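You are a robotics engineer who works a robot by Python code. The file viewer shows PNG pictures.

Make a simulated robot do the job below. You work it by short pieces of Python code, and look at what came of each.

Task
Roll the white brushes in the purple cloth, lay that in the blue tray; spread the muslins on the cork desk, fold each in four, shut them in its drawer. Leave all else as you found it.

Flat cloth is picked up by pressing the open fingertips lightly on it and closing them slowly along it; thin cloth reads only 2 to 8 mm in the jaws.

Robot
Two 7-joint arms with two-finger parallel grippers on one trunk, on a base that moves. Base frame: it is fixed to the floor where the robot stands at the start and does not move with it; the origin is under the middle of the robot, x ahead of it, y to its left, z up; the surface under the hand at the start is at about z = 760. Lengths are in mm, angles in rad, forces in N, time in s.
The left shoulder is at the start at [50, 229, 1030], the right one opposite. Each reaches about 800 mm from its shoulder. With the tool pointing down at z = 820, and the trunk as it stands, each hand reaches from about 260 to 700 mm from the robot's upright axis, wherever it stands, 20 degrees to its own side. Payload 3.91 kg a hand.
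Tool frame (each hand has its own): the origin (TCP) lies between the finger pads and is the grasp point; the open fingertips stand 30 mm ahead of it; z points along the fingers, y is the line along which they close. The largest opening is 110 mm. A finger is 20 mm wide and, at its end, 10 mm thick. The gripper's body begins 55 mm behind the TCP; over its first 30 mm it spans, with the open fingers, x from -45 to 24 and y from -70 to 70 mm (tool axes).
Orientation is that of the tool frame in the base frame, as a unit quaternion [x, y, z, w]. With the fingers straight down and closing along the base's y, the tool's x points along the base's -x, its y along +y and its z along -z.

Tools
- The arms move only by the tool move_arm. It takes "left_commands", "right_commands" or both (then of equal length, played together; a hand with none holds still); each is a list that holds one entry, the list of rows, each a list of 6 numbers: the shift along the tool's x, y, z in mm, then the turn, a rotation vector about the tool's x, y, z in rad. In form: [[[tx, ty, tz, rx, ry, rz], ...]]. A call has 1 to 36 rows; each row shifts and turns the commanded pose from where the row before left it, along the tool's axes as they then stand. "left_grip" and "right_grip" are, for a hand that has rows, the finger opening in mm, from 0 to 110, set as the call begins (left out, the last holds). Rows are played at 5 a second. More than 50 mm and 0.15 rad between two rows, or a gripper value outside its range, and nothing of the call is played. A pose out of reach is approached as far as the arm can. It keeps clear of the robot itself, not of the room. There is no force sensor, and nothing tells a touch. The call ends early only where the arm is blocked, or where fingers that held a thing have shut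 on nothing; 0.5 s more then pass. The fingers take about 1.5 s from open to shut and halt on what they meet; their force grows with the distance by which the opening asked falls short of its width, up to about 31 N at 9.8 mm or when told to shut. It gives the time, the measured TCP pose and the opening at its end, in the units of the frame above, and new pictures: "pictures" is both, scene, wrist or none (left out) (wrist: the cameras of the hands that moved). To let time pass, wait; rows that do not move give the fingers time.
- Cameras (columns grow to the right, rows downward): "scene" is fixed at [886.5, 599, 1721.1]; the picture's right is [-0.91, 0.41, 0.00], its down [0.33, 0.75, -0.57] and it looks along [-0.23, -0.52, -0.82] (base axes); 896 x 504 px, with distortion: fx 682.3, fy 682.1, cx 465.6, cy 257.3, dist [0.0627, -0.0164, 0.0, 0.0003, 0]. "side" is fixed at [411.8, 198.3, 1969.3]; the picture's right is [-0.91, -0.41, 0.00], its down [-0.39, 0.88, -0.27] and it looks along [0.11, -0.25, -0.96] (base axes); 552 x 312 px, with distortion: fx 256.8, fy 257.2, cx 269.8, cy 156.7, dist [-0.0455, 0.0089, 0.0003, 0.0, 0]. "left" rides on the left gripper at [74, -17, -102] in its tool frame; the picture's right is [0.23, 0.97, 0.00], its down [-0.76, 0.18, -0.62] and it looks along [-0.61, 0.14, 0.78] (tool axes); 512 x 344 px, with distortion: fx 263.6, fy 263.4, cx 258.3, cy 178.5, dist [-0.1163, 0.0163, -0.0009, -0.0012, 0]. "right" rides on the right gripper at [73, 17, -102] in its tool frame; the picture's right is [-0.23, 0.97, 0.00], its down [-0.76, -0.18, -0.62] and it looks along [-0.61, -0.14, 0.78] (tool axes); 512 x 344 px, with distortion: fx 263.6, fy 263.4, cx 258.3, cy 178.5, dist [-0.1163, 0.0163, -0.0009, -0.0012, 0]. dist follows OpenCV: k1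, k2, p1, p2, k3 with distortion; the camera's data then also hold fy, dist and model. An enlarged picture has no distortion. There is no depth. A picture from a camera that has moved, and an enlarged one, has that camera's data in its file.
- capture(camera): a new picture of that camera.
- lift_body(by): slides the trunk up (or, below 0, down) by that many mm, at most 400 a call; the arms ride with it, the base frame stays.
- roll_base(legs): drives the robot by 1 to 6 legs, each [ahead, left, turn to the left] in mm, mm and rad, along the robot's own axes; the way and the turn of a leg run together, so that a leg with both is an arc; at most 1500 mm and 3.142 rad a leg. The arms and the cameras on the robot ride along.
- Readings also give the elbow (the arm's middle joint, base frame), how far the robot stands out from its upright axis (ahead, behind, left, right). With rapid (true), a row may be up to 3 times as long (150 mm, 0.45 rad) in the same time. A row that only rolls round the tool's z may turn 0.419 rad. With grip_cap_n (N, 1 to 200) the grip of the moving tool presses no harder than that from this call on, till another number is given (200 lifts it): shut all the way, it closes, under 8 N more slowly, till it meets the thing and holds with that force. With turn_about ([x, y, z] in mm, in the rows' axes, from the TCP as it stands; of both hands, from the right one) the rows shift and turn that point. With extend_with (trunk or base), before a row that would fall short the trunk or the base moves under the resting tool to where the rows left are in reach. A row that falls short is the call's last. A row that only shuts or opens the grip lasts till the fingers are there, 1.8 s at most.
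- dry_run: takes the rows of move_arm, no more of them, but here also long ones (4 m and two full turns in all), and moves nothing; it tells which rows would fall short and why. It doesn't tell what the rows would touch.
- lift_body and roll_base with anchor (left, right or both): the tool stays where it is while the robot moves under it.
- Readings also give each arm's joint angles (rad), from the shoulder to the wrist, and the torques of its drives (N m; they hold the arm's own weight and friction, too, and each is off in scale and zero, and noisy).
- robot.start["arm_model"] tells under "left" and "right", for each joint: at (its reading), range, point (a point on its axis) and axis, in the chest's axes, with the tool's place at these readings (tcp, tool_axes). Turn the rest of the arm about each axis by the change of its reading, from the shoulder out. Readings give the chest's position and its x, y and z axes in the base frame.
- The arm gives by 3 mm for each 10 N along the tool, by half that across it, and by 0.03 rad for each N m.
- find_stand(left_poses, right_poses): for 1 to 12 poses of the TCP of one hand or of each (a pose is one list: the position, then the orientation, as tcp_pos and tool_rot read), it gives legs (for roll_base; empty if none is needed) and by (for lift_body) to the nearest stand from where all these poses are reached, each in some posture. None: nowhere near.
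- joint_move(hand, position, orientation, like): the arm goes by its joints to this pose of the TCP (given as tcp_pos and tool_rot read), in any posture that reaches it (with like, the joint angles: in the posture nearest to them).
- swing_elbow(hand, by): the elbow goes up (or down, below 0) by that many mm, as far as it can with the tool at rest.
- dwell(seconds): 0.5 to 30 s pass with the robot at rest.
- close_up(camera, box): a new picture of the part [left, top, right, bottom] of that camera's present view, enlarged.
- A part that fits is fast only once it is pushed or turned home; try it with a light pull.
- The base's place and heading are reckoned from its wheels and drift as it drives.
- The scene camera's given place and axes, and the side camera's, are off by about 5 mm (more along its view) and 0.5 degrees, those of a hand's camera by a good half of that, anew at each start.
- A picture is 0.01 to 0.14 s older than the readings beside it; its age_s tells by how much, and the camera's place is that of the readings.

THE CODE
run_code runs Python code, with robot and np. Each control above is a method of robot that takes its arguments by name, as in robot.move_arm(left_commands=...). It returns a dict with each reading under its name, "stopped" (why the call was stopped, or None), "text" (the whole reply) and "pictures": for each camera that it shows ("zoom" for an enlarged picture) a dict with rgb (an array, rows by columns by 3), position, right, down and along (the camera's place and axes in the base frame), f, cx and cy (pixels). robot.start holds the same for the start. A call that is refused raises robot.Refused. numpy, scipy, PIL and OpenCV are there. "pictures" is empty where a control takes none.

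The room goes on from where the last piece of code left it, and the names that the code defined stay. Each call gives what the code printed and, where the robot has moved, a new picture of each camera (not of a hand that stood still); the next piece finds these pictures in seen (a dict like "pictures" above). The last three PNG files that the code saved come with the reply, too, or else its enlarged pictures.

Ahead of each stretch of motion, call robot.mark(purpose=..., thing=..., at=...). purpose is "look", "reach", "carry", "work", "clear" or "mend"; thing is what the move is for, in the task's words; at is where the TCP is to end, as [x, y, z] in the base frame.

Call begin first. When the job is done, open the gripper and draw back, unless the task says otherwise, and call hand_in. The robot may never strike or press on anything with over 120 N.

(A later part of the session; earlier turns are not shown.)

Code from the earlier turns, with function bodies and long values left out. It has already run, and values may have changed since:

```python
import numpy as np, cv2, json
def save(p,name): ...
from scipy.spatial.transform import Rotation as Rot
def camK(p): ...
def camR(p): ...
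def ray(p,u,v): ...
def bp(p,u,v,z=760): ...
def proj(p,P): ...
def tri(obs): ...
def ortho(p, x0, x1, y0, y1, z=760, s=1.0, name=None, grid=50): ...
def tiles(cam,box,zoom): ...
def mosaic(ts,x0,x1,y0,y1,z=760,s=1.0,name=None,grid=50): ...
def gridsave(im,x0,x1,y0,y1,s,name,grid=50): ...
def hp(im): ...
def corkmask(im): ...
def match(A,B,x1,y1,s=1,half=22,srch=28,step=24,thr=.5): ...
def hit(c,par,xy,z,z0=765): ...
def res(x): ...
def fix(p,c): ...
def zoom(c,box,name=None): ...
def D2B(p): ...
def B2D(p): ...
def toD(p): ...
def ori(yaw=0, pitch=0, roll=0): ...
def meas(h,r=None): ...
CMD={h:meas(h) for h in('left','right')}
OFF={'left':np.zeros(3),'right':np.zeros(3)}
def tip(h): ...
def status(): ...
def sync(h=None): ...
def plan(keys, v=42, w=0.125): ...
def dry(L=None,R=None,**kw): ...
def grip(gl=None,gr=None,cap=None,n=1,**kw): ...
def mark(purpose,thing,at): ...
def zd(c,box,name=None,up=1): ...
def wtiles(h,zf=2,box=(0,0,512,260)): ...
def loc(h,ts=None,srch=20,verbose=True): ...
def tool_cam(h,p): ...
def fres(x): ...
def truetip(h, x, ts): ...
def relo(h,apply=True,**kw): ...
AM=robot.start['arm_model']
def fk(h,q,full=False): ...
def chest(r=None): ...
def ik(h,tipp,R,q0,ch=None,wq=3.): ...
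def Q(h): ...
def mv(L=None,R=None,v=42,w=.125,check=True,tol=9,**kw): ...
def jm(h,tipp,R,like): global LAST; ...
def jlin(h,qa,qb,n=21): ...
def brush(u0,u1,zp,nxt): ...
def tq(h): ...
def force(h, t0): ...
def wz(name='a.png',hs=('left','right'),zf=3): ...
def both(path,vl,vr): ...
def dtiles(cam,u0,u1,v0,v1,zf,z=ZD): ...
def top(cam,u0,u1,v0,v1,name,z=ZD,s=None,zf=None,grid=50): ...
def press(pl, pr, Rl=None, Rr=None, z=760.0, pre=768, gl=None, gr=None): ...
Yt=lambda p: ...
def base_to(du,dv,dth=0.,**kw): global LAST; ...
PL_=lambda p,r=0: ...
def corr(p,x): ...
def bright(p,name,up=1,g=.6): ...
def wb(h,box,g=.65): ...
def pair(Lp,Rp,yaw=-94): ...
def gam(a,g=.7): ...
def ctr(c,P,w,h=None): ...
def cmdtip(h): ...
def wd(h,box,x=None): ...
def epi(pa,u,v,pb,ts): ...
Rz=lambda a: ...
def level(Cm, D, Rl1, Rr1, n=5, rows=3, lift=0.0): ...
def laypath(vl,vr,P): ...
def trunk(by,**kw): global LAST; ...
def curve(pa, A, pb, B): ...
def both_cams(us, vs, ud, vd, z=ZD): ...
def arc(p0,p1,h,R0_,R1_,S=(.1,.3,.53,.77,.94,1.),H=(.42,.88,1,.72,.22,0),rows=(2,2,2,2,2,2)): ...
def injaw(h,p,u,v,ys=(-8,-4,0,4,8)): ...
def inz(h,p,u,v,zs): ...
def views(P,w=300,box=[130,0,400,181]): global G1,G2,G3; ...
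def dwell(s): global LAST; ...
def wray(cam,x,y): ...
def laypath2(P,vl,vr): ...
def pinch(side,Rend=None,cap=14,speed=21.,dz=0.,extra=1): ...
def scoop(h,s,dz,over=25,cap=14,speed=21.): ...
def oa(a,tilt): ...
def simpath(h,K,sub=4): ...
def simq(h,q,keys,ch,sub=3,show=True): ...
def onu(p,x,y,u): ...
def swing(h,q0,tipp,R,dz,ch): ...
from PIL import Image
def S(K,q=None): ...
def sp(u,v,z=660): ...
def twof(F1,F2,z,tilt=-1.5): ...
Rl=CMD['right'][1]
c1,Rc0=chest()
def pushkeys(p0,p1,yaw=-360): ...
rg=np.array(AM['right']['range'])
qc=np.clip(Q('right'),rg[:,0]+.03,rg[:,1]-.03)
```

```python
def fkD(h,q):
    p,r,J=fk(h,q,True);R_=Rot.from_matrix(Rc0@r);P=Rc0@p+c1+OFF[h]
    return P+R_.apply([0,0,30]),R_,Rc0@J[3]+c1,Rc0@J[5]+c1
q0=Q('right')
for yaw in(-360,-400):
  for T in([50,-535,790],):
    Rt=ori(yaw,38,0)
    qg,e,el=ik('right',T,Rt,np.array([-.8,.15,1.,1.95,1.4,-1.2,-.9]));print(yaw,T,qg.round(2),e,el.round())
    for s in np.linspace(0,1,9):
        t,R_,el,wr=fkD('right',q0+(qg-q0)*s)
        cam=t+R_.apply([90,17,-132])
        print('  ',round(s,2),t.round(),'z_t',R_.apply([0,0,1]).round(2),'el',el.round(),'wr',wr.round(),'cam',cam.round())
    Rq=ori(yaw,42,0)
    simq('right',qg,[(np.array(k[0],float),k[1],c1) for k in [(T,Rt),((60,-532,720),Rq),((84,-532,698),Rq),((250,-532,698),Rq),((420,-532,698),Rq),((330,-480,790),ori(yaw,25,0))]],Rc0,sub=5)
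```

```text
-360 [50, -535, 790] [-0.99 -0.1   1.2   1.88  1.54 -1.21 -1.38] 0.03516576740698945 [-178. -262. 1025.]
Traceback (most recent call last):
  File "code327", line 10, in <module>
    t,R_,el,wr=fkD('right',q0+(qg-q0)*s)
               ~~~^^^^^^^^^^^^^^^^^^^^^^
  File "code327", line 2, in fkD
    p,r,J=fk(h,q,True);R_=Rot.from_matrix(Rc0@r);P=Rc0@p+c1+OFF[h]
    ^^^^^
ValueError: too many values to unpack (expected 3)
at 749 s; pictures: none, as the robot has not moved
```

```python
def fkD(h,q):
    o=fk(h,q,True);p,r,J=o[:3];R_=Rot.from_matrix(Rc0@r);P=Rc0@p+c1+OFF[h]
    return P+R_.apply([0,0,30]),R_,Rc0@J[3]+c1,Rc0@J[5]+c1
for yaw in(-360,-400):
  for T in([50,-535,790],):
    Rt=ori(yaw,38,0)
    qg,e,el=ik('right',T,Rt,np.array([-.8,.15,1.,1.95,1.4,-1.2,-.9]));print(yaw,T,qg.round(2),e,el.round())
    for s in np.linspace(0,1,9):
        t,R_,el,wr=fkD('right',q0+(qg-q0)*s)
        cam=t+R_.apply([90,17,-132])
        print('  ',round(s,2),t.round(),'z_t',R_.apply([0,0,1]).round(2),'el',el.round(),'wr',wr.round(),'cam',cam.round())
    Rq=ori(yaw,42,0)
    simq('right',qg,[(np.array(k[0],float),k[1],c1) for k in [(T,Rt),((60,-532,720),Rq),((84,-532,698),Rq),((250,-532,698),Rq),((420,-532,698),Rq),((330,-480,790),ori(yaw,25,0))]],Rc0,sub=5)
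```

```text
-360 [50, -535, 790] [-0.99 -0.1   1.2   1.88  1.54 -1.21 -1.38] 0.03516576740698945 [-178. -262. 1025.]
   0.0 [ 175. -542.  779.] z_t [ 0.14  0.34 -0.93] el [  60. -581. 1267.] wr [ 143. -622.  981.] cam [  69. -559.  899.]
   0.12 [ 249. -414.  760.] z_t [ 0.15  0.61 -0.78] el [  80. -588. 1195.] wr [ 216. -553.  929.] cam [ 139. -492.  848.]
   0.25 [ 301. -308.  776.] z_t [ 0.17  0.79 -0.59] el [  78. -578. 1122.] wr [ 262. -487.  903.] cam [ 194. -421.  818.]
   0.38 [ 341. -249.  809.] z_t [ 0.24  0.88 -0.42] el [  55. -553. 1058.] wr [ 287. -448.  898.] cam [ 236. -371.  809.]
   0.5 [ 372. -248.  837.] z_t [ 0.38  0.87 -0.3 ] el [  14. -514. 1008.] wr [ 287. -446.  900.] cam [ 261. -360.  808.]
   0.62 [ 378. -299.  842.] z_t [ 0.56  0.78 -0.28] el [ -37. -463.  979.] wr [ 253. -476.  900.] cam [ 253. -392.  803.]
   0.75 [ 336. -384.  822.] z_t [ 0.73  0.58 -0.37] el [ -92. -402.  972.] wr [ 175. -518.  899.] cam [ 193. -450.  793.]
   0.88 [ 227. -475.  793.] z_t [ 0.77  0.3  -0.56] el [-142. -334.  988.] wr [  56. -547.  913.] cam [  69. -504.  795.]
   1.0 [  50. -535.  790.] z_t [ 0.62  0.   -0.79] el [-178. -262. 1025.] wr [ -86. -541.  960.] cam [-102. -518.  839.]
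right [  60. -532.  720.] [  32.  -48. 1200.] [-0.85 -0.09  1.13  1.65  1.55 -1.15 -1.6 ] 0.0 [-151. -265.  990.]
right [  84. -532.  698.] [  32.  -48. 1200.] [-0.79 -0.07  1.09  1.61  1.5  -1.1  -1.59] 0.0 [-137. -271.  976.]
right [ 250. -532.  698.] [  32.  -48. 1200.] [-0.54  0.04  0.89  1.71  1.11 -1.01 -1.17] 0.0 [ -71. -302.  928.]
right [ 420. -532.  698.] [  32.  -48. 1200.] [-0.14  0.16  0.7   1.51  0.76 -0.99 -0.91] 0.0 [  50. -338.  897.]
right [ 330. -480.  790.] [  32.  -48. 1200.] [-0.32  0.12  0.7   2.1   0.54 -1.53 -0.53] 0.0 [  -5. -326.  905.]
-400 [50, -535, 790] [-0.99 -0.1   1.2   1.88  1.54 -1.22 -0.69] 0.011987415572348689 [-177. -261. 1023.]
   0.0 [ 175. -542.  779.] z_t [ 0.14  0.34 -0.93] el [  60. -581. 1267.] wr [ 143. -622.  981.] cam [  69. -559.  899.]
   0.12 [ 250. -414.  760.] z_t [ 0.15  0.61 -0.78] el [  80. -588. 1195.] wr [ 216. -553.  929.] cam [ 140. -486.  852.]
   0.25 [ 302. -308.  776.] z_t [ 0.17  0.79 -0.59] el [  78. -578. 1122.] wr [ 263. -487.  903.] cam [ 191. -411.  830.]
   0.38 [ 343. -249.  810.] z_t [ 0.24  0.88 -0.41] el [  55. -553. 1057.] wr [ 288. -448.  899.] cam [ 227. -359.  828.]
   0.5 [ 373. -248.  839.] z_t [ 0.38  0.87 -0.3 ] el [  15. -513. 1008.] wr [ 288. -446.  901.] cam [ 246. -346.  831.]
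   0.62 [ 379. -299.  844.] z_t [ 0.56  0.78 -0.27] el [ -36. -462.  978.] wr [ 254. -476.  901.] cam [ 235. -370.  829.]
   0.75 [ 337. -385.  823.] z_t [ 0.73  0.58 -0.36] el [ -91. -402.  971.] wr [ 176. -519.  900.] cam [ 180. -416.  822.]
   0.88 [ 228. -476.  794.] z_t [ 0.77  0.3  -0.56] el [-141. -334.  987.] wr [  57. -548.  913.] cam [  71. -457.  823.]
   1.0 [  50. -535.  790.] z_t [ 0.62  0.   -0.79] el [-177. -261. 1023.] wr [ -86. -541.  960.] cam [ -77. -464.  858.]
right [  60. -532.  720.] [  32.  -48. 1200.] [-0.85 -0.09  1.14  1.65  1.55 -1.15 -0.9 ] 0.0 [-150. -264.  989.]
right [  84. -532.  698.] [  32.  -48. 1200.] [-0.79 -0.07  1.1   1.61  1.5  -1.11 -0.89] 0.0 [-136. -270.  975.]
right [ 250. -532.  698.] [  32.  -48. 1200.] [-0.53  0.03  0.9   1.71  1.11 -1.02 -0.47] 0.0 [ -69. -300.  928.]
right [ 420. -532.  698.] [  32.  -48. 1200.] [-0.13  0.15  0.71  1.51  0.76 -0.99 -0.21] 0.0 [  51. -337.  897.]
right [ 330. -480.  790.] [  32.  -48. 1200.] [-0.31  0.11  0.7   2.1   0.53 -1.54  0.16] 0.0 [  -4. -324.  904.]
at 749 s; pictures: none, as the robot has not moved
```

```python
def pk(p0,p1,v0=-532,yaw=-360,r0=0,r1=0):
    return [((95,v0-5,772),ori(yaw,p0*.7,(r0+20)/2)),((66,v0,745),ori(yaw,p0,r0)),((70,v0,708),ori(yaw,p0,r0)),((100,v0,706),ori(yaw,p0,r0)),((250,v0,702),ori(yaw,(p0+p1)/2,(r0+r1)/2)),((420,v0,698),ori(yaw,p1,r1)),((340,v0,735),ori(yaw,p1,r1))]
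for a in[(6,35,-532,-360,0,0),(6,35,-532,-360,15,10),(8,35,-560,-360,22,15),(3,35,-532,-360,-12,0)]:
    print(a);K=pk(*a);simpath('right',K);dry(R=K)
```

```text
(6, 35, -532, -360, 0, 0)
right [  95. -537.  772.] [ 0.26  1.92 -1.73  1.97  2.8  -0.13 -1.29] 0.0 [  47. -575. 1284.]
right [  66. -532.  745.] [ 0.46  1.85 -2.04  2.03  2.69  0.22 -1.27] 0.0 [  33. -580. 1258.]
right [  70. -532.  708.] [ 0.54  1.72 -2.14  1.93  2.62  0.25 -1.16] 0.0 [  47. -586. 1220.]
right [ 100. -532.  706.] [ 0.24  1.7  -1.77  1.93  2.84  0.24 -1.32] 0.2 [  63. -588. 1218.]
right [ 250. -532.  702.] [-0.88  1.62 -0.4   1.83  2.84  0.24 -1.26] 1.1 [  88. -588. 1190.]
right [ 420. -532.  698.] [-1.13  1.82  0.    1.75  2.5   0.25 -0.71] 69.7 [ 150. -580. 1215.]
right [ 340. -532.  735.] [-1.13  1.59 -0.    1.81  2.49  0.29 -0.94] 4.3 [  86. -588. 1185.]
18 rows: every row is in reach
(6, 35, -532, -360, 15, 10)
right [  95. -537.  772.] [ 0.39  1.9  -1.83  1.85  2.84 -0.35 -1.34] 0.0 [  36. -577. 1274.]
right [  66. -532.  745.] [ 0.76  1.89 -2.22  1.83  2.84 -0.26 -1.45] 0.0 [   7. -576. 1251.]
right [  70. -532.  708.] [ 1.07  1.8  -2.53  1.73  2.84 -0.24 -1.45] 0.0 [  11. -581. 1215.]
right [ 100. -532.  706.] [ 0.96  1.74 -2.38  1.73  2.78 -0.23 -1.32] 0.0 [  31. -585. 1211.]
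right [ 250. -532.  702.] [ 1.35  1.62 -2.55  1.69  2.84 -0.11 -1.25] 6.0 [  64. -588. 1185.]
right [ 420. -532.  698.] [ 0.36  1.32 -1.28  1.42  2.53 -0.07 -0.94] 0.0 [ 111. -574. 1112.]
right [ 340. -532.  735.] [-0.98  1.4   0.01  1.7   2.64 -0.03 -1.15] 0.1 [  39. -583. 1154.]
17 rows: right hand would fall short: row 9, 10, 11, 12, 16 (row 9: joint 3, 5 at its end (1 is at the shoulder); short by 24.0 mm and 0.052 rad; another posture of the arm reaches the last pose; with extend_with the robot looks for a place from which the rows are in reach)
(8, 35, -560, -360, 22, 15)
right [  95. -565.  772.] [ 0.61  1.89 -1.98  1.69  2.84 -0.55 -1.37] 0.0 [  20. -577. 1261.]
right [  66. -560.  745.] [ 1.03  1.9  -2.41  1.61  2.84 -0.56 -1.48] 0.0 [ -10. -574. 1232.]
right [  70. -560.  708.] [ 1.16  1.82 -2.55  1.57  2.84 -0.52 -1.45] 16.0 [   4. -580. 1212.]
right [ 100. -560.  706.] [ 1.19  1.77 -2.55  1.54  2.84 -0.51 -1.4 ] 10.1 [  20. -583. 1204.]
right [ 250. -560.  702.] [ 1.4   1.66 -2.55  1.57  2.84 -0.34 -1.24] 22.1 [  54. -587. 1187.]
right [ 420. -560.  698.] [ 0.12  1.26 -0.93  1.25  2.61 -0.31 -1.08] 0.0 [  97. -569. 1093.]
right [ 340. -560.  735.] [-0.91  1.37 -0.01  1.54  2.84 -0.25 -1.33] 0.1 [  36. -581. 1147.]
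18 rows: right hand would fall short: row 12, 13, 14, 15 (row 12: joint 2, 3 at its end (1 is at the shoulder); short by 34.0 mm and 0.035 rad; another posture of the arm reaches the last pose; with extend_with the robot looks for a place from which the rows are in reach)
(3, 35, -532, -360, -12, 0)
right [  95. -537.  772.] [-0.09  1.92 -1.46  2.05  2.72  0.06 -1.13] 0.0 [  82. -576. 1288.]
right [  66. -532.  745.] [-0.4   1.78 -1.29  2.15  2.84  0.62 -1.26] 0.1 [  94. -586. 1240.]
right [  70. -532.  708.] [-1.12  1.72 -0.59  2.04  2.84  0.64 -1.19] 0.2 [ 110. -587. 1200.]
right [ 100. -532.  706.] [-1.13  1.78 -0.55  2.04  2.84  0.6  -1.14] 12.4 [ 127. -585. 1207.]
right [ 250. -532.  702.] [-1.13  1.72 -0.22  1.89  2.84  0.41 -1.19] 9.2 [ 118. -586. 1200.]
right [ 420. -532.  698.] [-1.13  1.82  0.    1.76  2.5   0.25 -0.71] 69.7 [ 149. -580. 1215.]
right [ 340. -532.  735.] [-1.13  1.59 -0.    1.81  2.49  0.29 -0.94] 4.3 [  86. -588. 1185.]
20 rows: every row is in reach
at 749 s; pictures: scene, side
```

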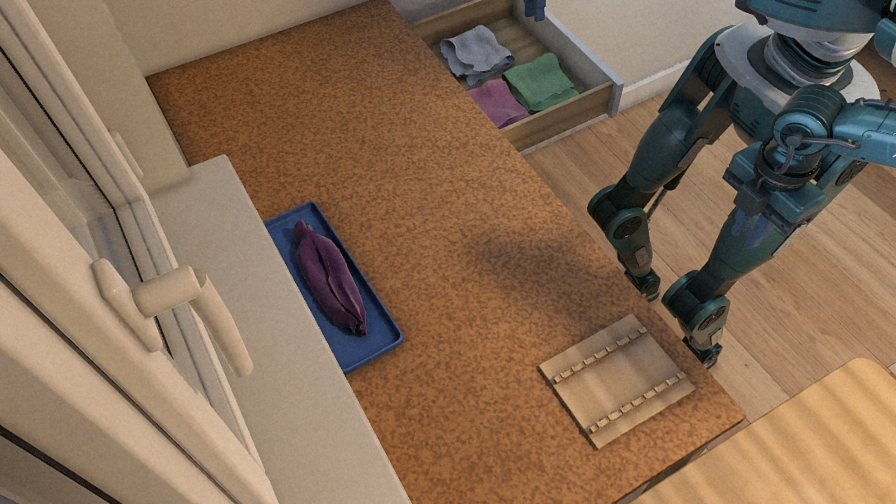

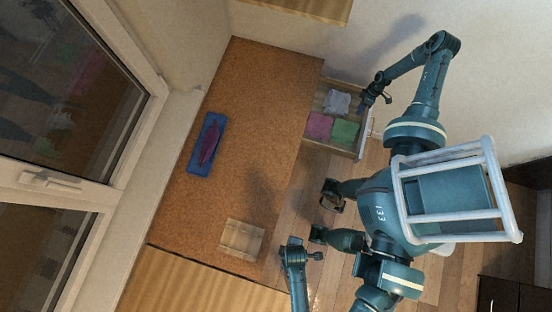

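```python
for a in[(11,38,-532,-360,0,0),(14,40,-532,-360,-5,0),(12,38,-500,-360,0,0)]:
    print(a);K=pk(*a);simpath('right',K);dry(R=K)
```

```text
(11, 38, -532, -360, 0, 0)
right [  95. -537.  772.] [ 0.5   1.94 -1.94  1.96  2.83 -0.14 -1.38] 0.0 [  20. -572. 1281.]
right [  66. -532.  745.] [ 0.91  1.96 -2.41  2.01  2.7   0.16 -1.44] 0.0 [ -21. -567. 1254.]
right [  70. -532.  708.] [ 0.97  1.79 -2.55  1.91  2.34  0.26 -0.99] 0.1 [  16. -582. 1218.]
right [ 100. -532.  706.] [ 0.84  1.74 -2.36  1.92  2.56  0.25 -1.14] 0.0 [  34. -585. 1215.]
right [ 250. -532.  702.] [ 0.95  1.58 -2.24  1.82  2.57  0.27 -1.05] 0.0 [  74. -588. 1184.]
right [ 420. -532.  698.] [ 0.94  1.3  -2.03  1.52  2.42  0.27 -0.77] 0.0 [ 147. -573. 1134.]
right [ 340. -532.  735.] [ 0.9   1.55 -2.06  1.79  2.29  0.34 -0.76] 0.0 [  86. -588. 1177.]
18 rows: every row is in reach
(14, 40, -532, -360, -5, 0)
right [  95. -537.  772.] [ 0.6   1.97 -2.04  1.99  2.8  -0.07 -1.4 ] 0.0 [   6. -569. 1280.]
right [  66. -532.  745.] [ 1.03  2.   -2.53  2.05  2.59  0.29 -1.43] 0.0 [ -39. -562. 1248.]
right [  70. -532.  708.] [ 0.88  1.72 -2.55  1.94  2.3   0.47 -0.93] 0.0 [  34. -585. 1210.]
right [ 100. -532.  706.] [ 0.85  1.71 -2.43  1.95  2.48  0.43 -1.08] 0.0 [  39. -586. 1209.]
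right [ 250. -532.  702.] [ 0.98  1.57 -2.3   1.84  2.48  0.37 -0.97] 0.0 [  77. -588. 1181.]
right [ 420. -532.  698.] [ 0.97  1.29 -2.1   1.52  2.28  0.32 -0.61] 0.0 [ 151. -572. 1134.]
right [ 340. -532.  735.] [ 0.95  1.54 -2.14  1.78  2.18  0.39 -0.65] 0.0 [  87. -587. 1176.]
18 rows: every row is in reach
(12, 38, -500, -360, 0, 0)
right [  95. -505.  772.] [ 0.5   1.94 -1.97  2.06  2.79 -0.03 -1.36] 0.0 [  19. -572. 1280.]
right [  66. -500.  745.] [ 0.9   1.93 -2.46  2.1   2.57  0.29 -1.32] 0.0 [ -14. -571. 1249.]
right [  70. -500.  708.] [ 0.9   1.72 -2.55  1.99  2.36  0.4  -0.98] 0.0 [  33. -585. 1210.]
right [ 100. -500.  706.] [ 0.85  1.7  -2.42  2.    2.57  0.37 -1.15] 0.0 [  41. -586. 1208.]
right [ 250. -500.  702.] [ 0.96  1.55 -2.27  1.9   2.65  0.38 -1.12] 0.0 [  81. -588. 1178.]
right [ 420. -500.  698.] [ 0.99  1.27 -2.1   1.61  2.6   0.36 -0.92] 0.0 [ 156. -571. 1133.]
right [ 340. -500.  735.] [ 0.96  1.52 -2.13  1.87  2.46  0.43 -0.92] 0.0 [  93. -587. 1173.]
19 rows: every row is in reach
at 749 s; pictures: scene, side
```

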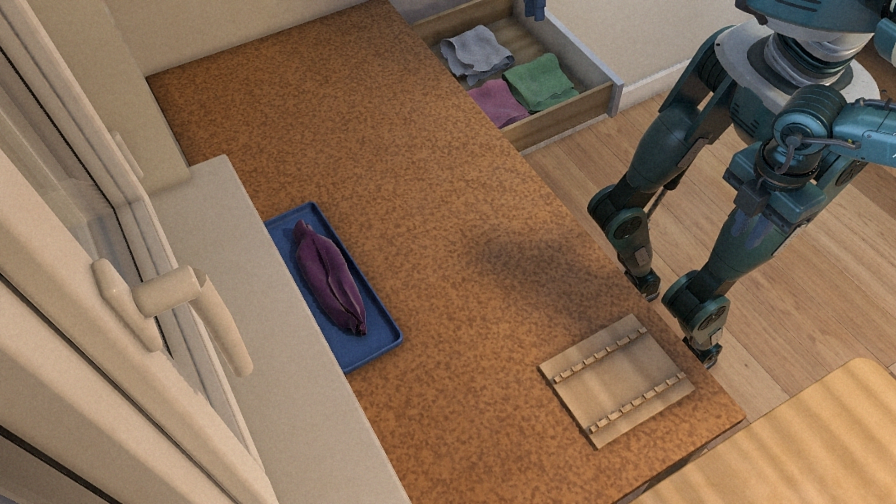

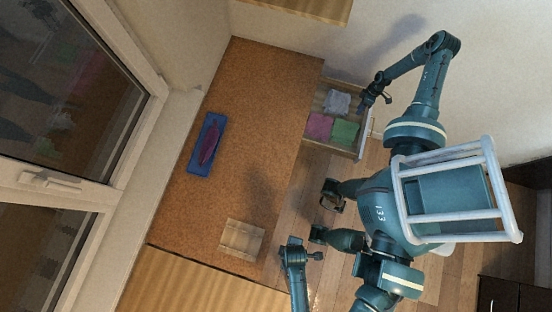

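```python
OFF['right']=np.array([1.,4.,2.5])
mark('reach','drawer',[82,-532,707])
K=pk(11,38)
mv(R=[K[0]+(3,),K[1]+(2,),K[2]+(2,)])
status()
mark('work','drawer',[411,-532,700])
mv(R=[((100,-532,707),ori(-360,11,0),3),((250,-532,703),ori(-360,25,0),6),((375,-532,700),ori(-360,37,0),5),((400,-532,700),ori(-360,38,0),2)],tol=16)
status()
top('side',250,520,-800,-280,'a.png',z=700,grid=25)
```

```text
right 7 rows tip [  71.21 -533.19  706.86] err [ 1.14 -1.04 -1.15] w 34.3
left tip [343.58 194.4  949.39] meas-cmd [-0.09  0.11  0.5 ] rot err mrad [-2.    0.11  0.  ] w 14.9 elb [ 219.  458. 1242.]
   q [1.97, 1.18, -2.15, 2.42, 1.51, -1.32, 1.23] tq [6.82, -3.26, 4.56, 0.28, -0.03, 0.07, 0.04]
right tip [  71.21 -533.19  706.86] meas-cmd [ 1.14 -1.04 -1.15] rot err mrad [-5.28 -2.27  2.61] w 34.3 elb [  24. -583. 1217.]
   q [0.91, 1.76, -2.51, 1.91, 2.3, 0.28, -0.93] tq [-1.39, 7.0, 2.01, 1.96, -0.08, 0.44, -0.2]
t 750.6 stopped None chest [  31.59  -47.78 1200.5 ]
right 16 rows tip [ 393.55 -533.74  698.89] err [-6.1  -1.74 -0.84] w 34.3
left tip [343.08 194.42 949.39] meas-cmd [-0.6   0.07  0.5 ] rot err mrad [0. 0. 0.] w 14.9 elb [ 219.  458. 1242.]
   q [1.97, 1.18, -2.15, 2.42, 1.51, -1.32, 1.23] tq [7.32, -2.68, 4.84, 0.36, 0.06, -0.04, 0.0]
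right tip [ 393.55 -533.74  698.89] meas-cmd [-6.1  -1.74 -0.84] rot err mrad [-0.29 14.67  0.5 ] w 34.3 elb [ 123. -578. 1136.]
   q [0.73, 1.36, -1.82, 1.58, 2.45, 0.26, -0.86] tq [12.84, 5.17, 12.55, 1.93, -0.58, 2.0, -0.19]
t 754.1 stopped None chest [  30.99  -47.82 1200.9 ]
at 754 s; pictures: scene, right, side, a.png
```

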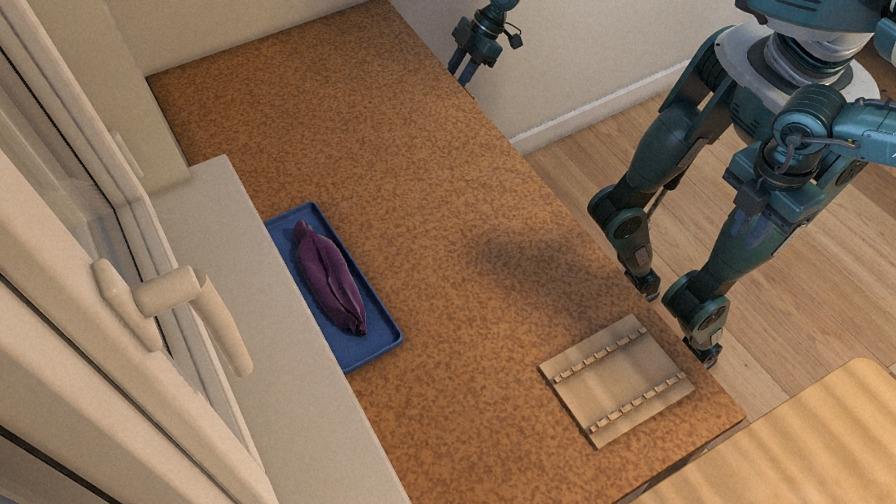

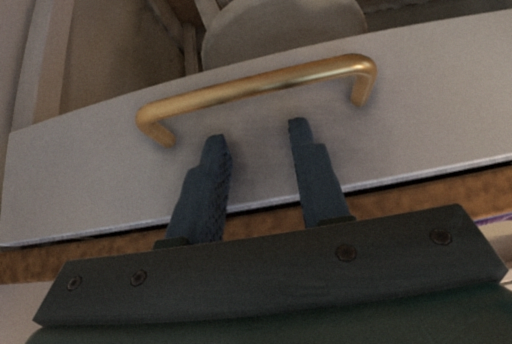

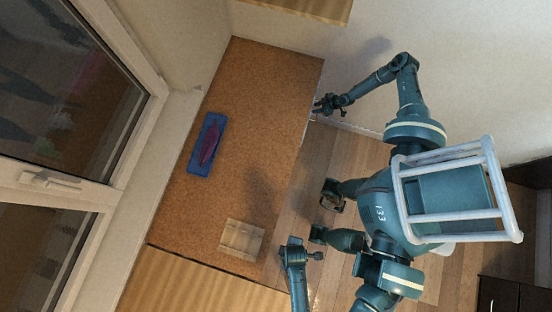

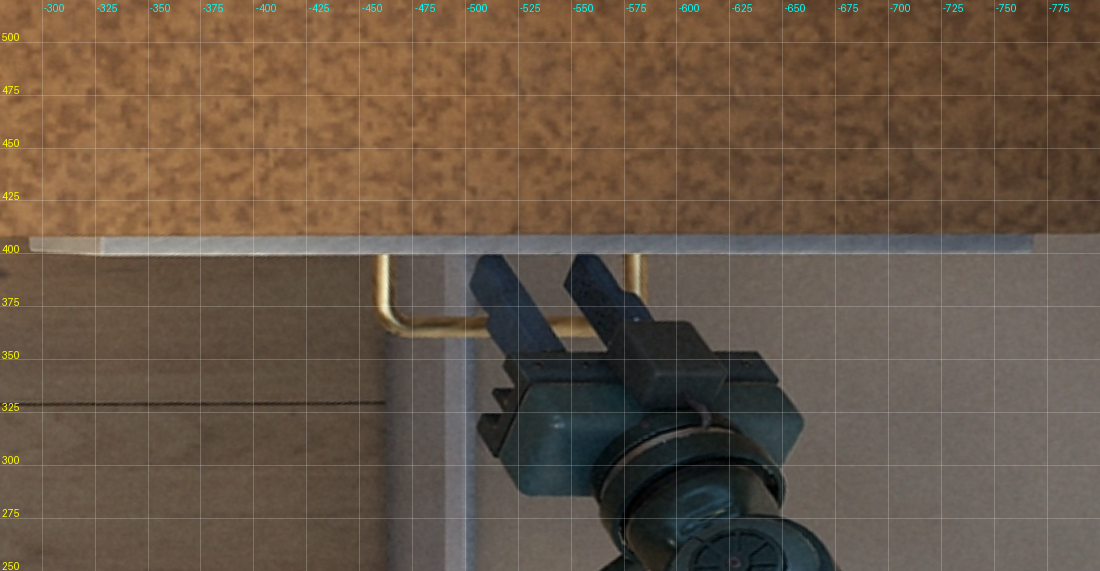

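```python
mv(R=[((421.5,-532,700),ori(-360,38,0),3)],tol=20)
status()
top('side',250,520,-800,-280,'a.png',z=681,grid=25)
```

```text
right 3 rows tip [ 411.4  -533.86  698.83] err [-9.8  -1.86 -0.94] w 34.3
left tip [342.44 194.43 949.39] meas-cmd [-1.29  0.15  0.5 ] rot err mrad [-2.11 -1.88  0.  ] w 14.9 elb [ 219.  458. 1242.]
   q [1.97, 1.18, -2.15, 2.42, 1.51, -1.32, 1.23] tq [7.15, -2.66, 4.91, 0.38, 0.05, -0.04, 0.03]
right tip [ 411.4  -533.86  698.83] meas-cmd [-9.8  -1.86 -0.94] rot err mrad [-0.4  12.78  0.46] w 34.3 elb [ 133. -576. 1132.]
   q [0.78, 1.33, -1.85, 1.54, 2.53, 0.24, -0.93] tq [15.02, 5.01, 14.52, 1.09, -0.54, 2.8, -0.2]
t 755.2 stopped None chest [  30.23  -47.43 1200.8 ]
at 755 s; pictures: scene, right, side, a.png
```

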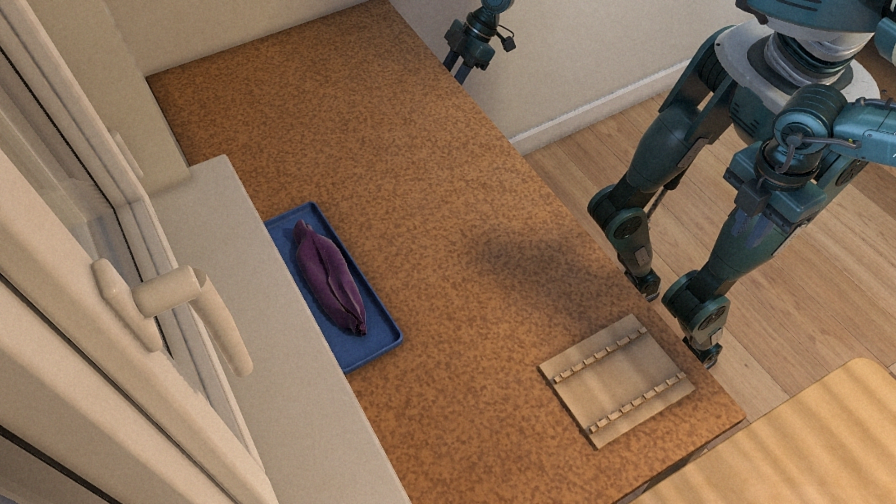

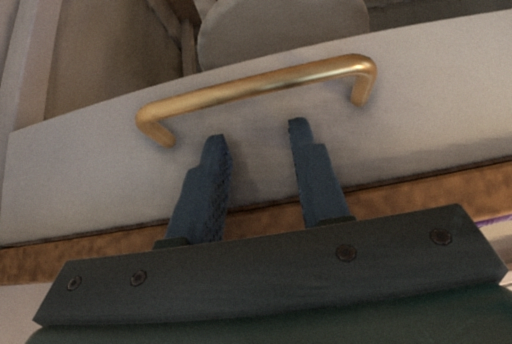

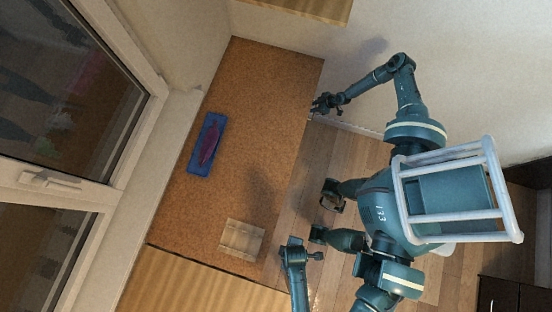

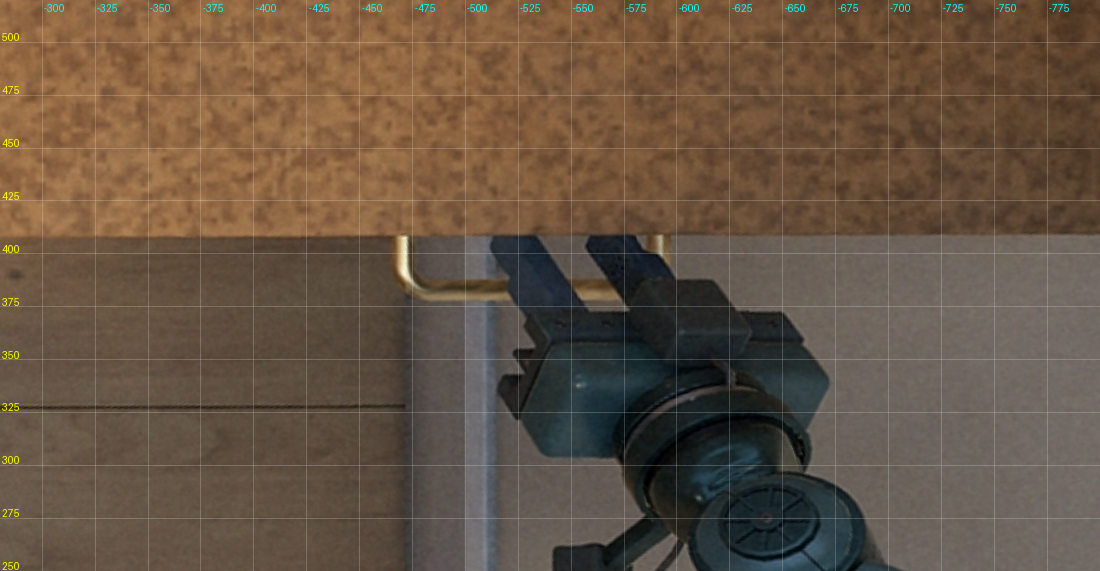

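```python
mark('clear','drawer',[290,-532,755])
KR=[((385,-532,712),ori(-360,38,0),2),((290,-532,755),ori(-360,34,0),4)]
simpath('right',KR)
KL=[(cmdtip('left'),CMD['left'][1],2),(cmdtip('left'),CMD['left'][1],4)]
mv(L=KL,R=KR,gl=60,gr=60,cap=200)
status()
top('side',250,520,-800,-280,'a.png',z=681,grid=25)
zd('scene',ctr('scene',[850,-150,775],260),'b.png')
p=robot.capture(camera='right')['pictures']['right'];bright(p,'c.png',2,.7)
```

```text
right [ 385. -532.  712.] [ 0.74  1.41 -1.83  1.64  2.44  0.29 -0.87] 0.0 [ 112. -581. 1147.]
right [ 290. -532.  755.] [ 0.7   1.68 -1.89  1.92  2.36  0.31 -0.87] 0.0 [  55. -587. 1209.]
left 6 rows tip [343.82 194.74 949.29] err [0.14 0.39 0.4 ] w 59.7
right 6 rows tip [ 291.13 -532.77  754.64] err [ 0.97 -0.78 -0.47] w 60.1
left tip [343.82 194.74 949.29] meas-cmd [0.14 0.39 0.4 ] rot err mrad [0. 0. 0.] w 59.7 elb [ 218.  458. 1241.]
   q [1.97, 1.18, -2.15, 2.42, 1.51, -1.32, 1.23] tq [7.15, -2.39, 4.94, 0.27, -0.02, 0.0, 0.02]
right tip [ 291.13 -532.77  754.64] meas-cmd [ 0.97 -0.78 -0.47] rot err mrad [ 0.58 -6.42 -0.18] w 60.1 elb [  54. -587. 1208.]
   q [0.73, 1.69, -1.93, 1.93, 2.34, 0.31, -0.85] tq [2.21, 8.29, 5.34, 2.15, -0.06, 0.71, -0.28]
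t 756.9 stopped None chest [  31.8   -47.71 1199.4 ]
at 757 s; pictures: scene, right, left, side, a.png, b.png, c.png
```

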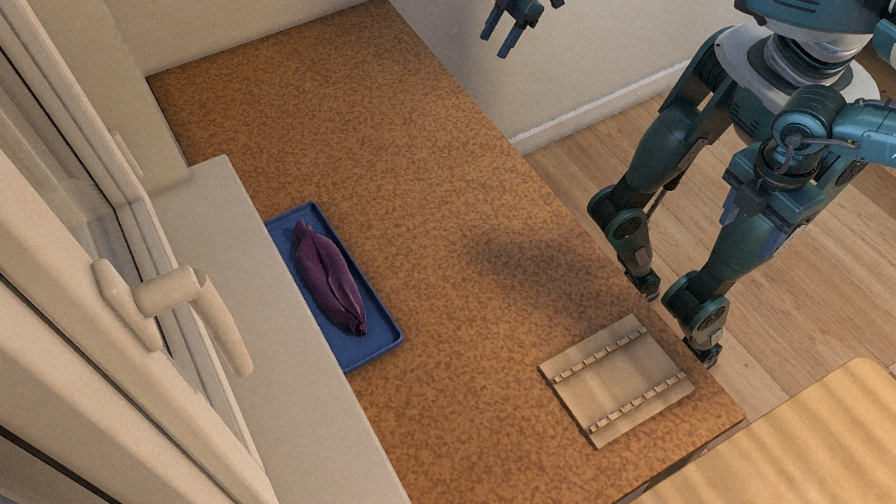

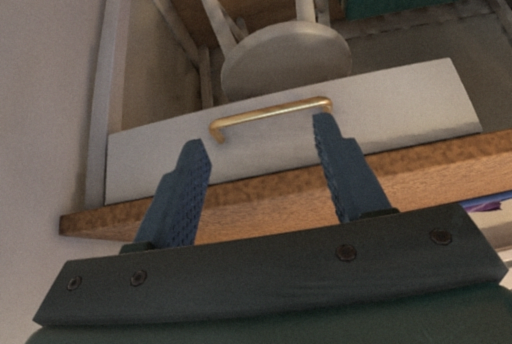

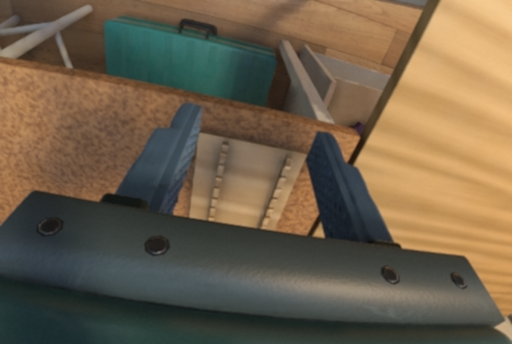

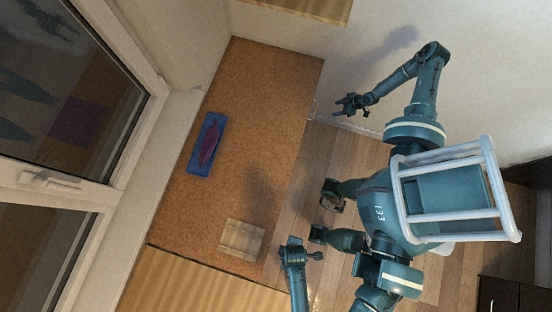

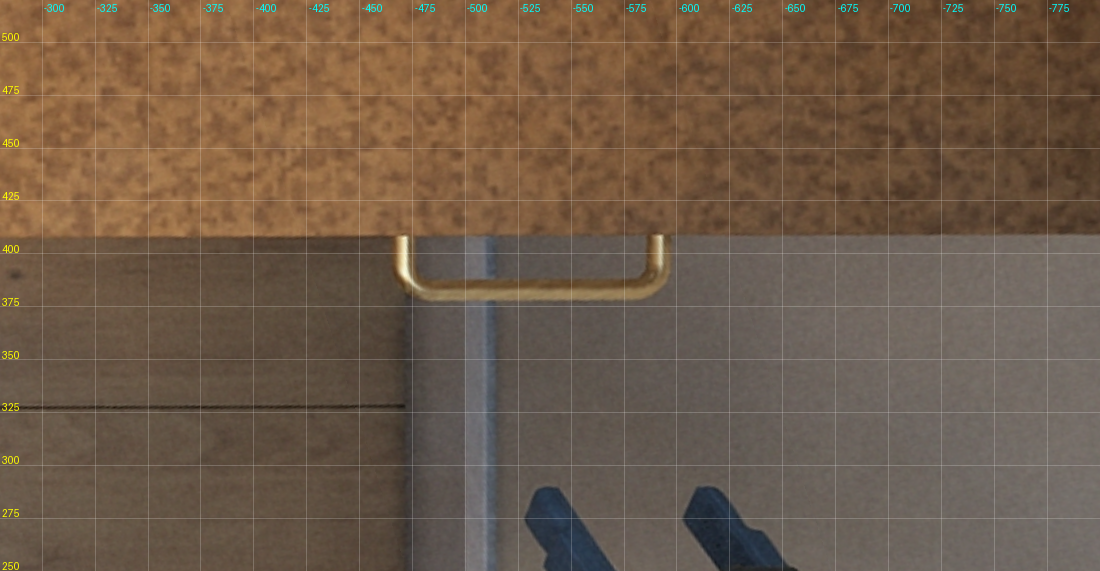

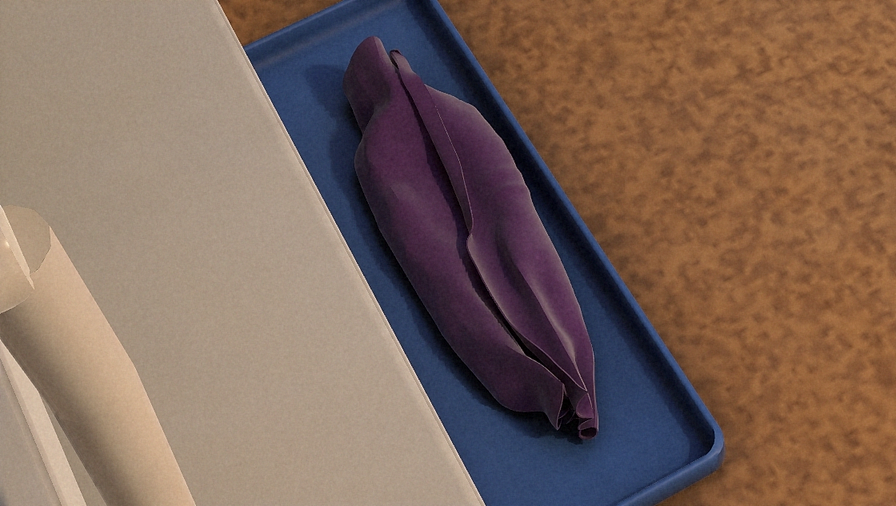

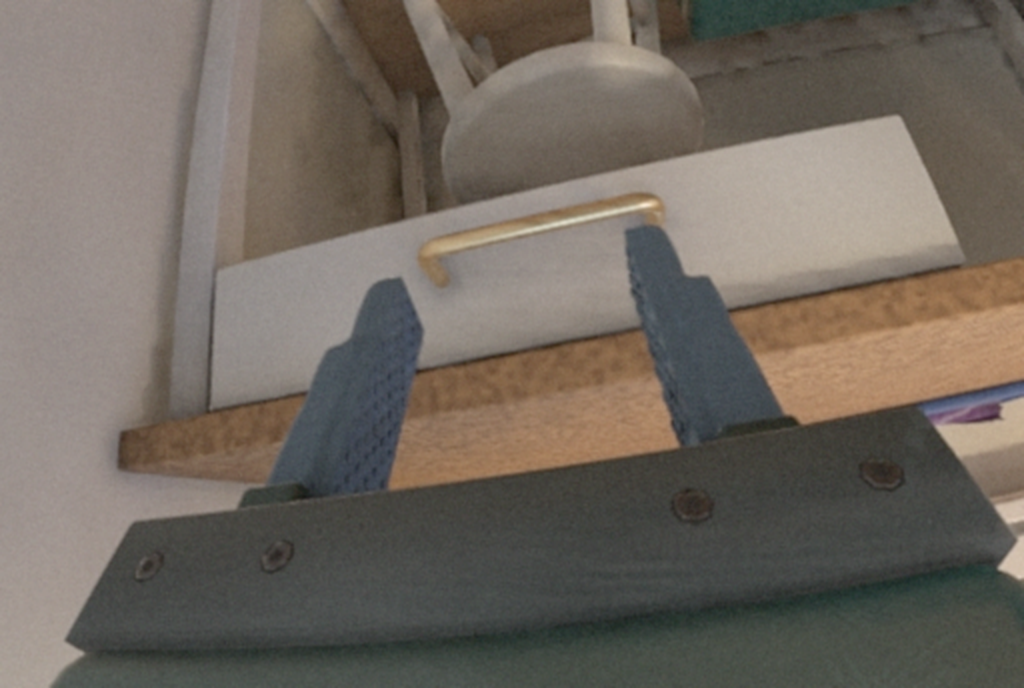

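```python
for c,n in(('scene','a.png'),('side','b.png')):
    a=robot.start['pictures'][c]['rgb'];b=robot.capture(camera=c)['pictures'][c]['rgb']
    I=Image.fromarray(np.vstack([a,b]));I=I if c=='scene' else I.resize((I.width*2,I.height*2),Image.LANCZOS);I.save(n)
```

```text
at 757 s; pictures: a.png, b.png
```

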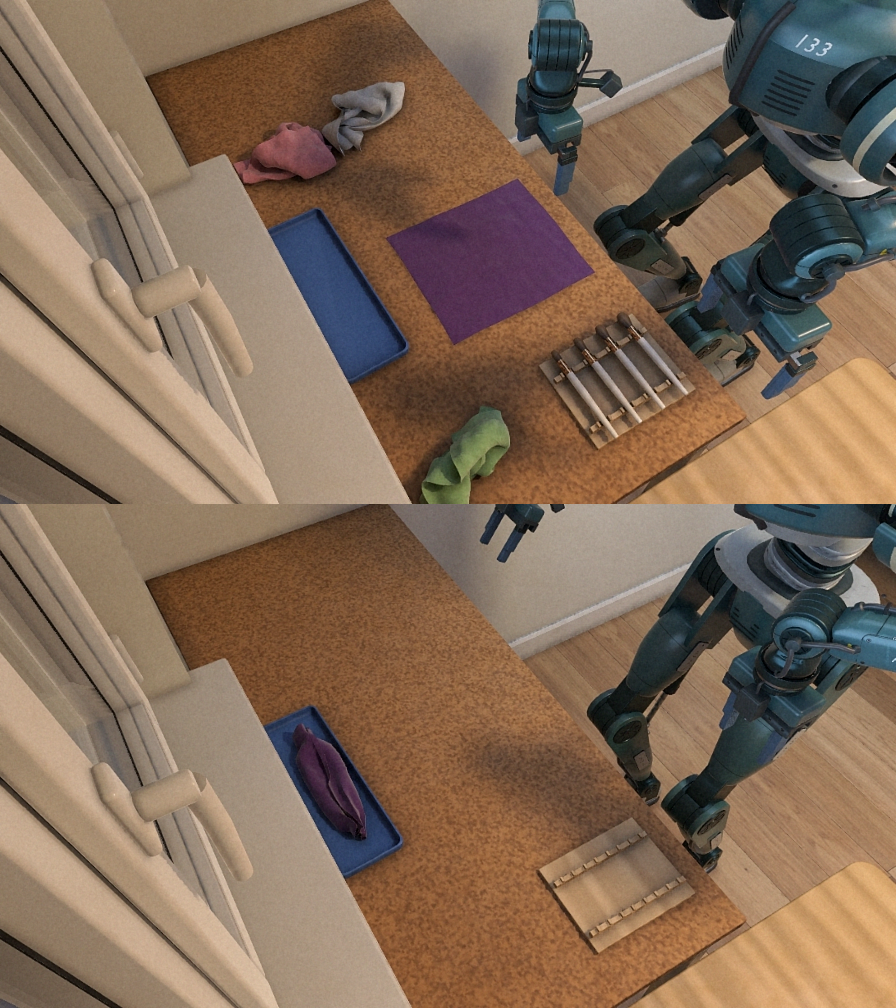

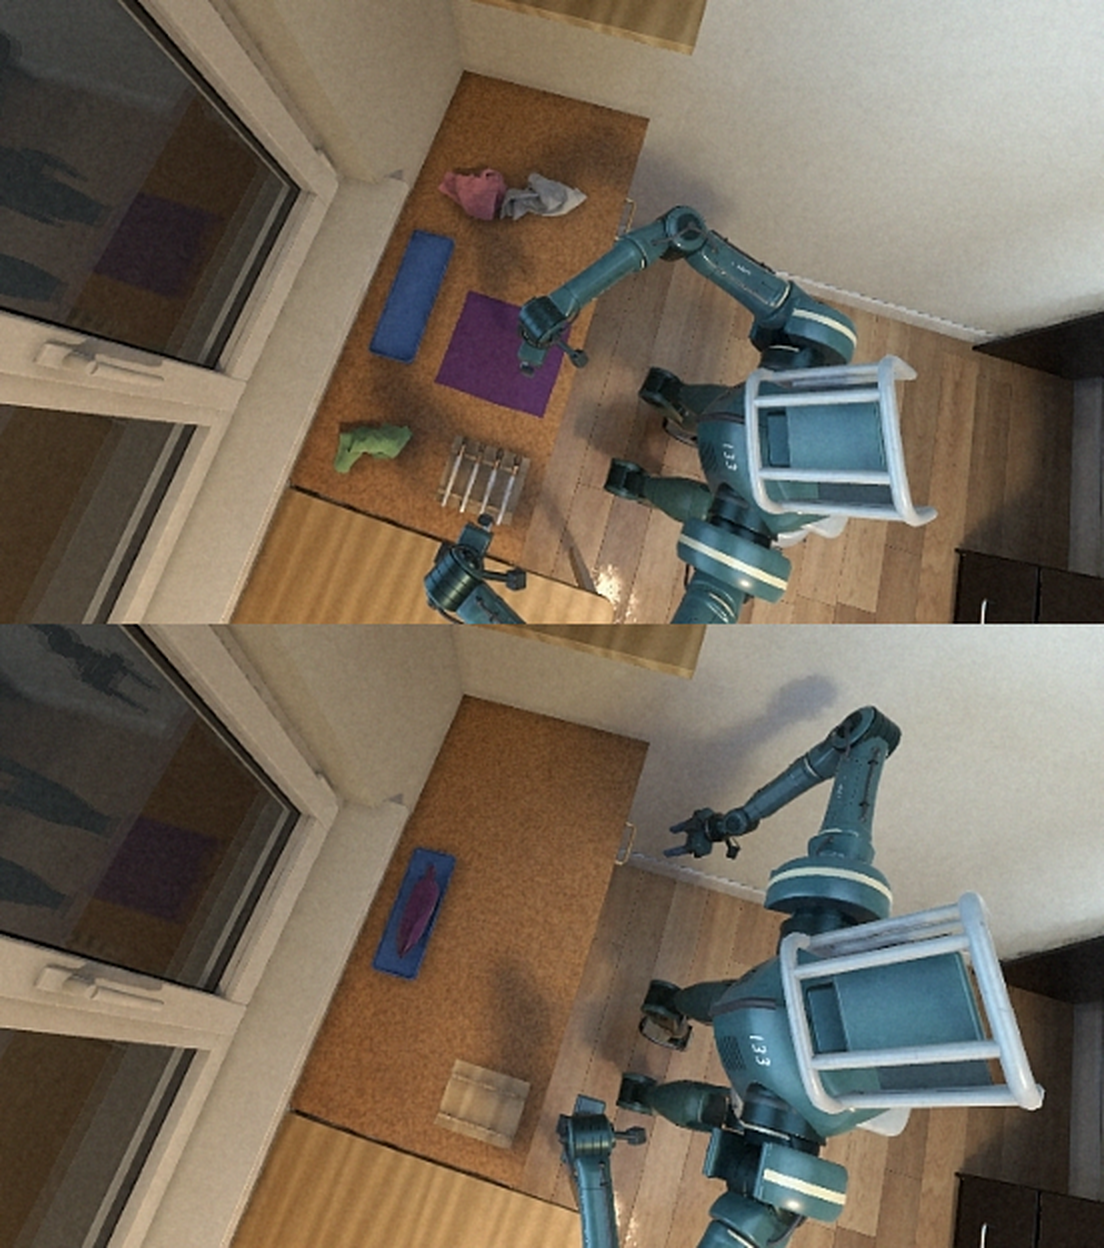

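Request:
hand_in()

```text
Handed in.
```

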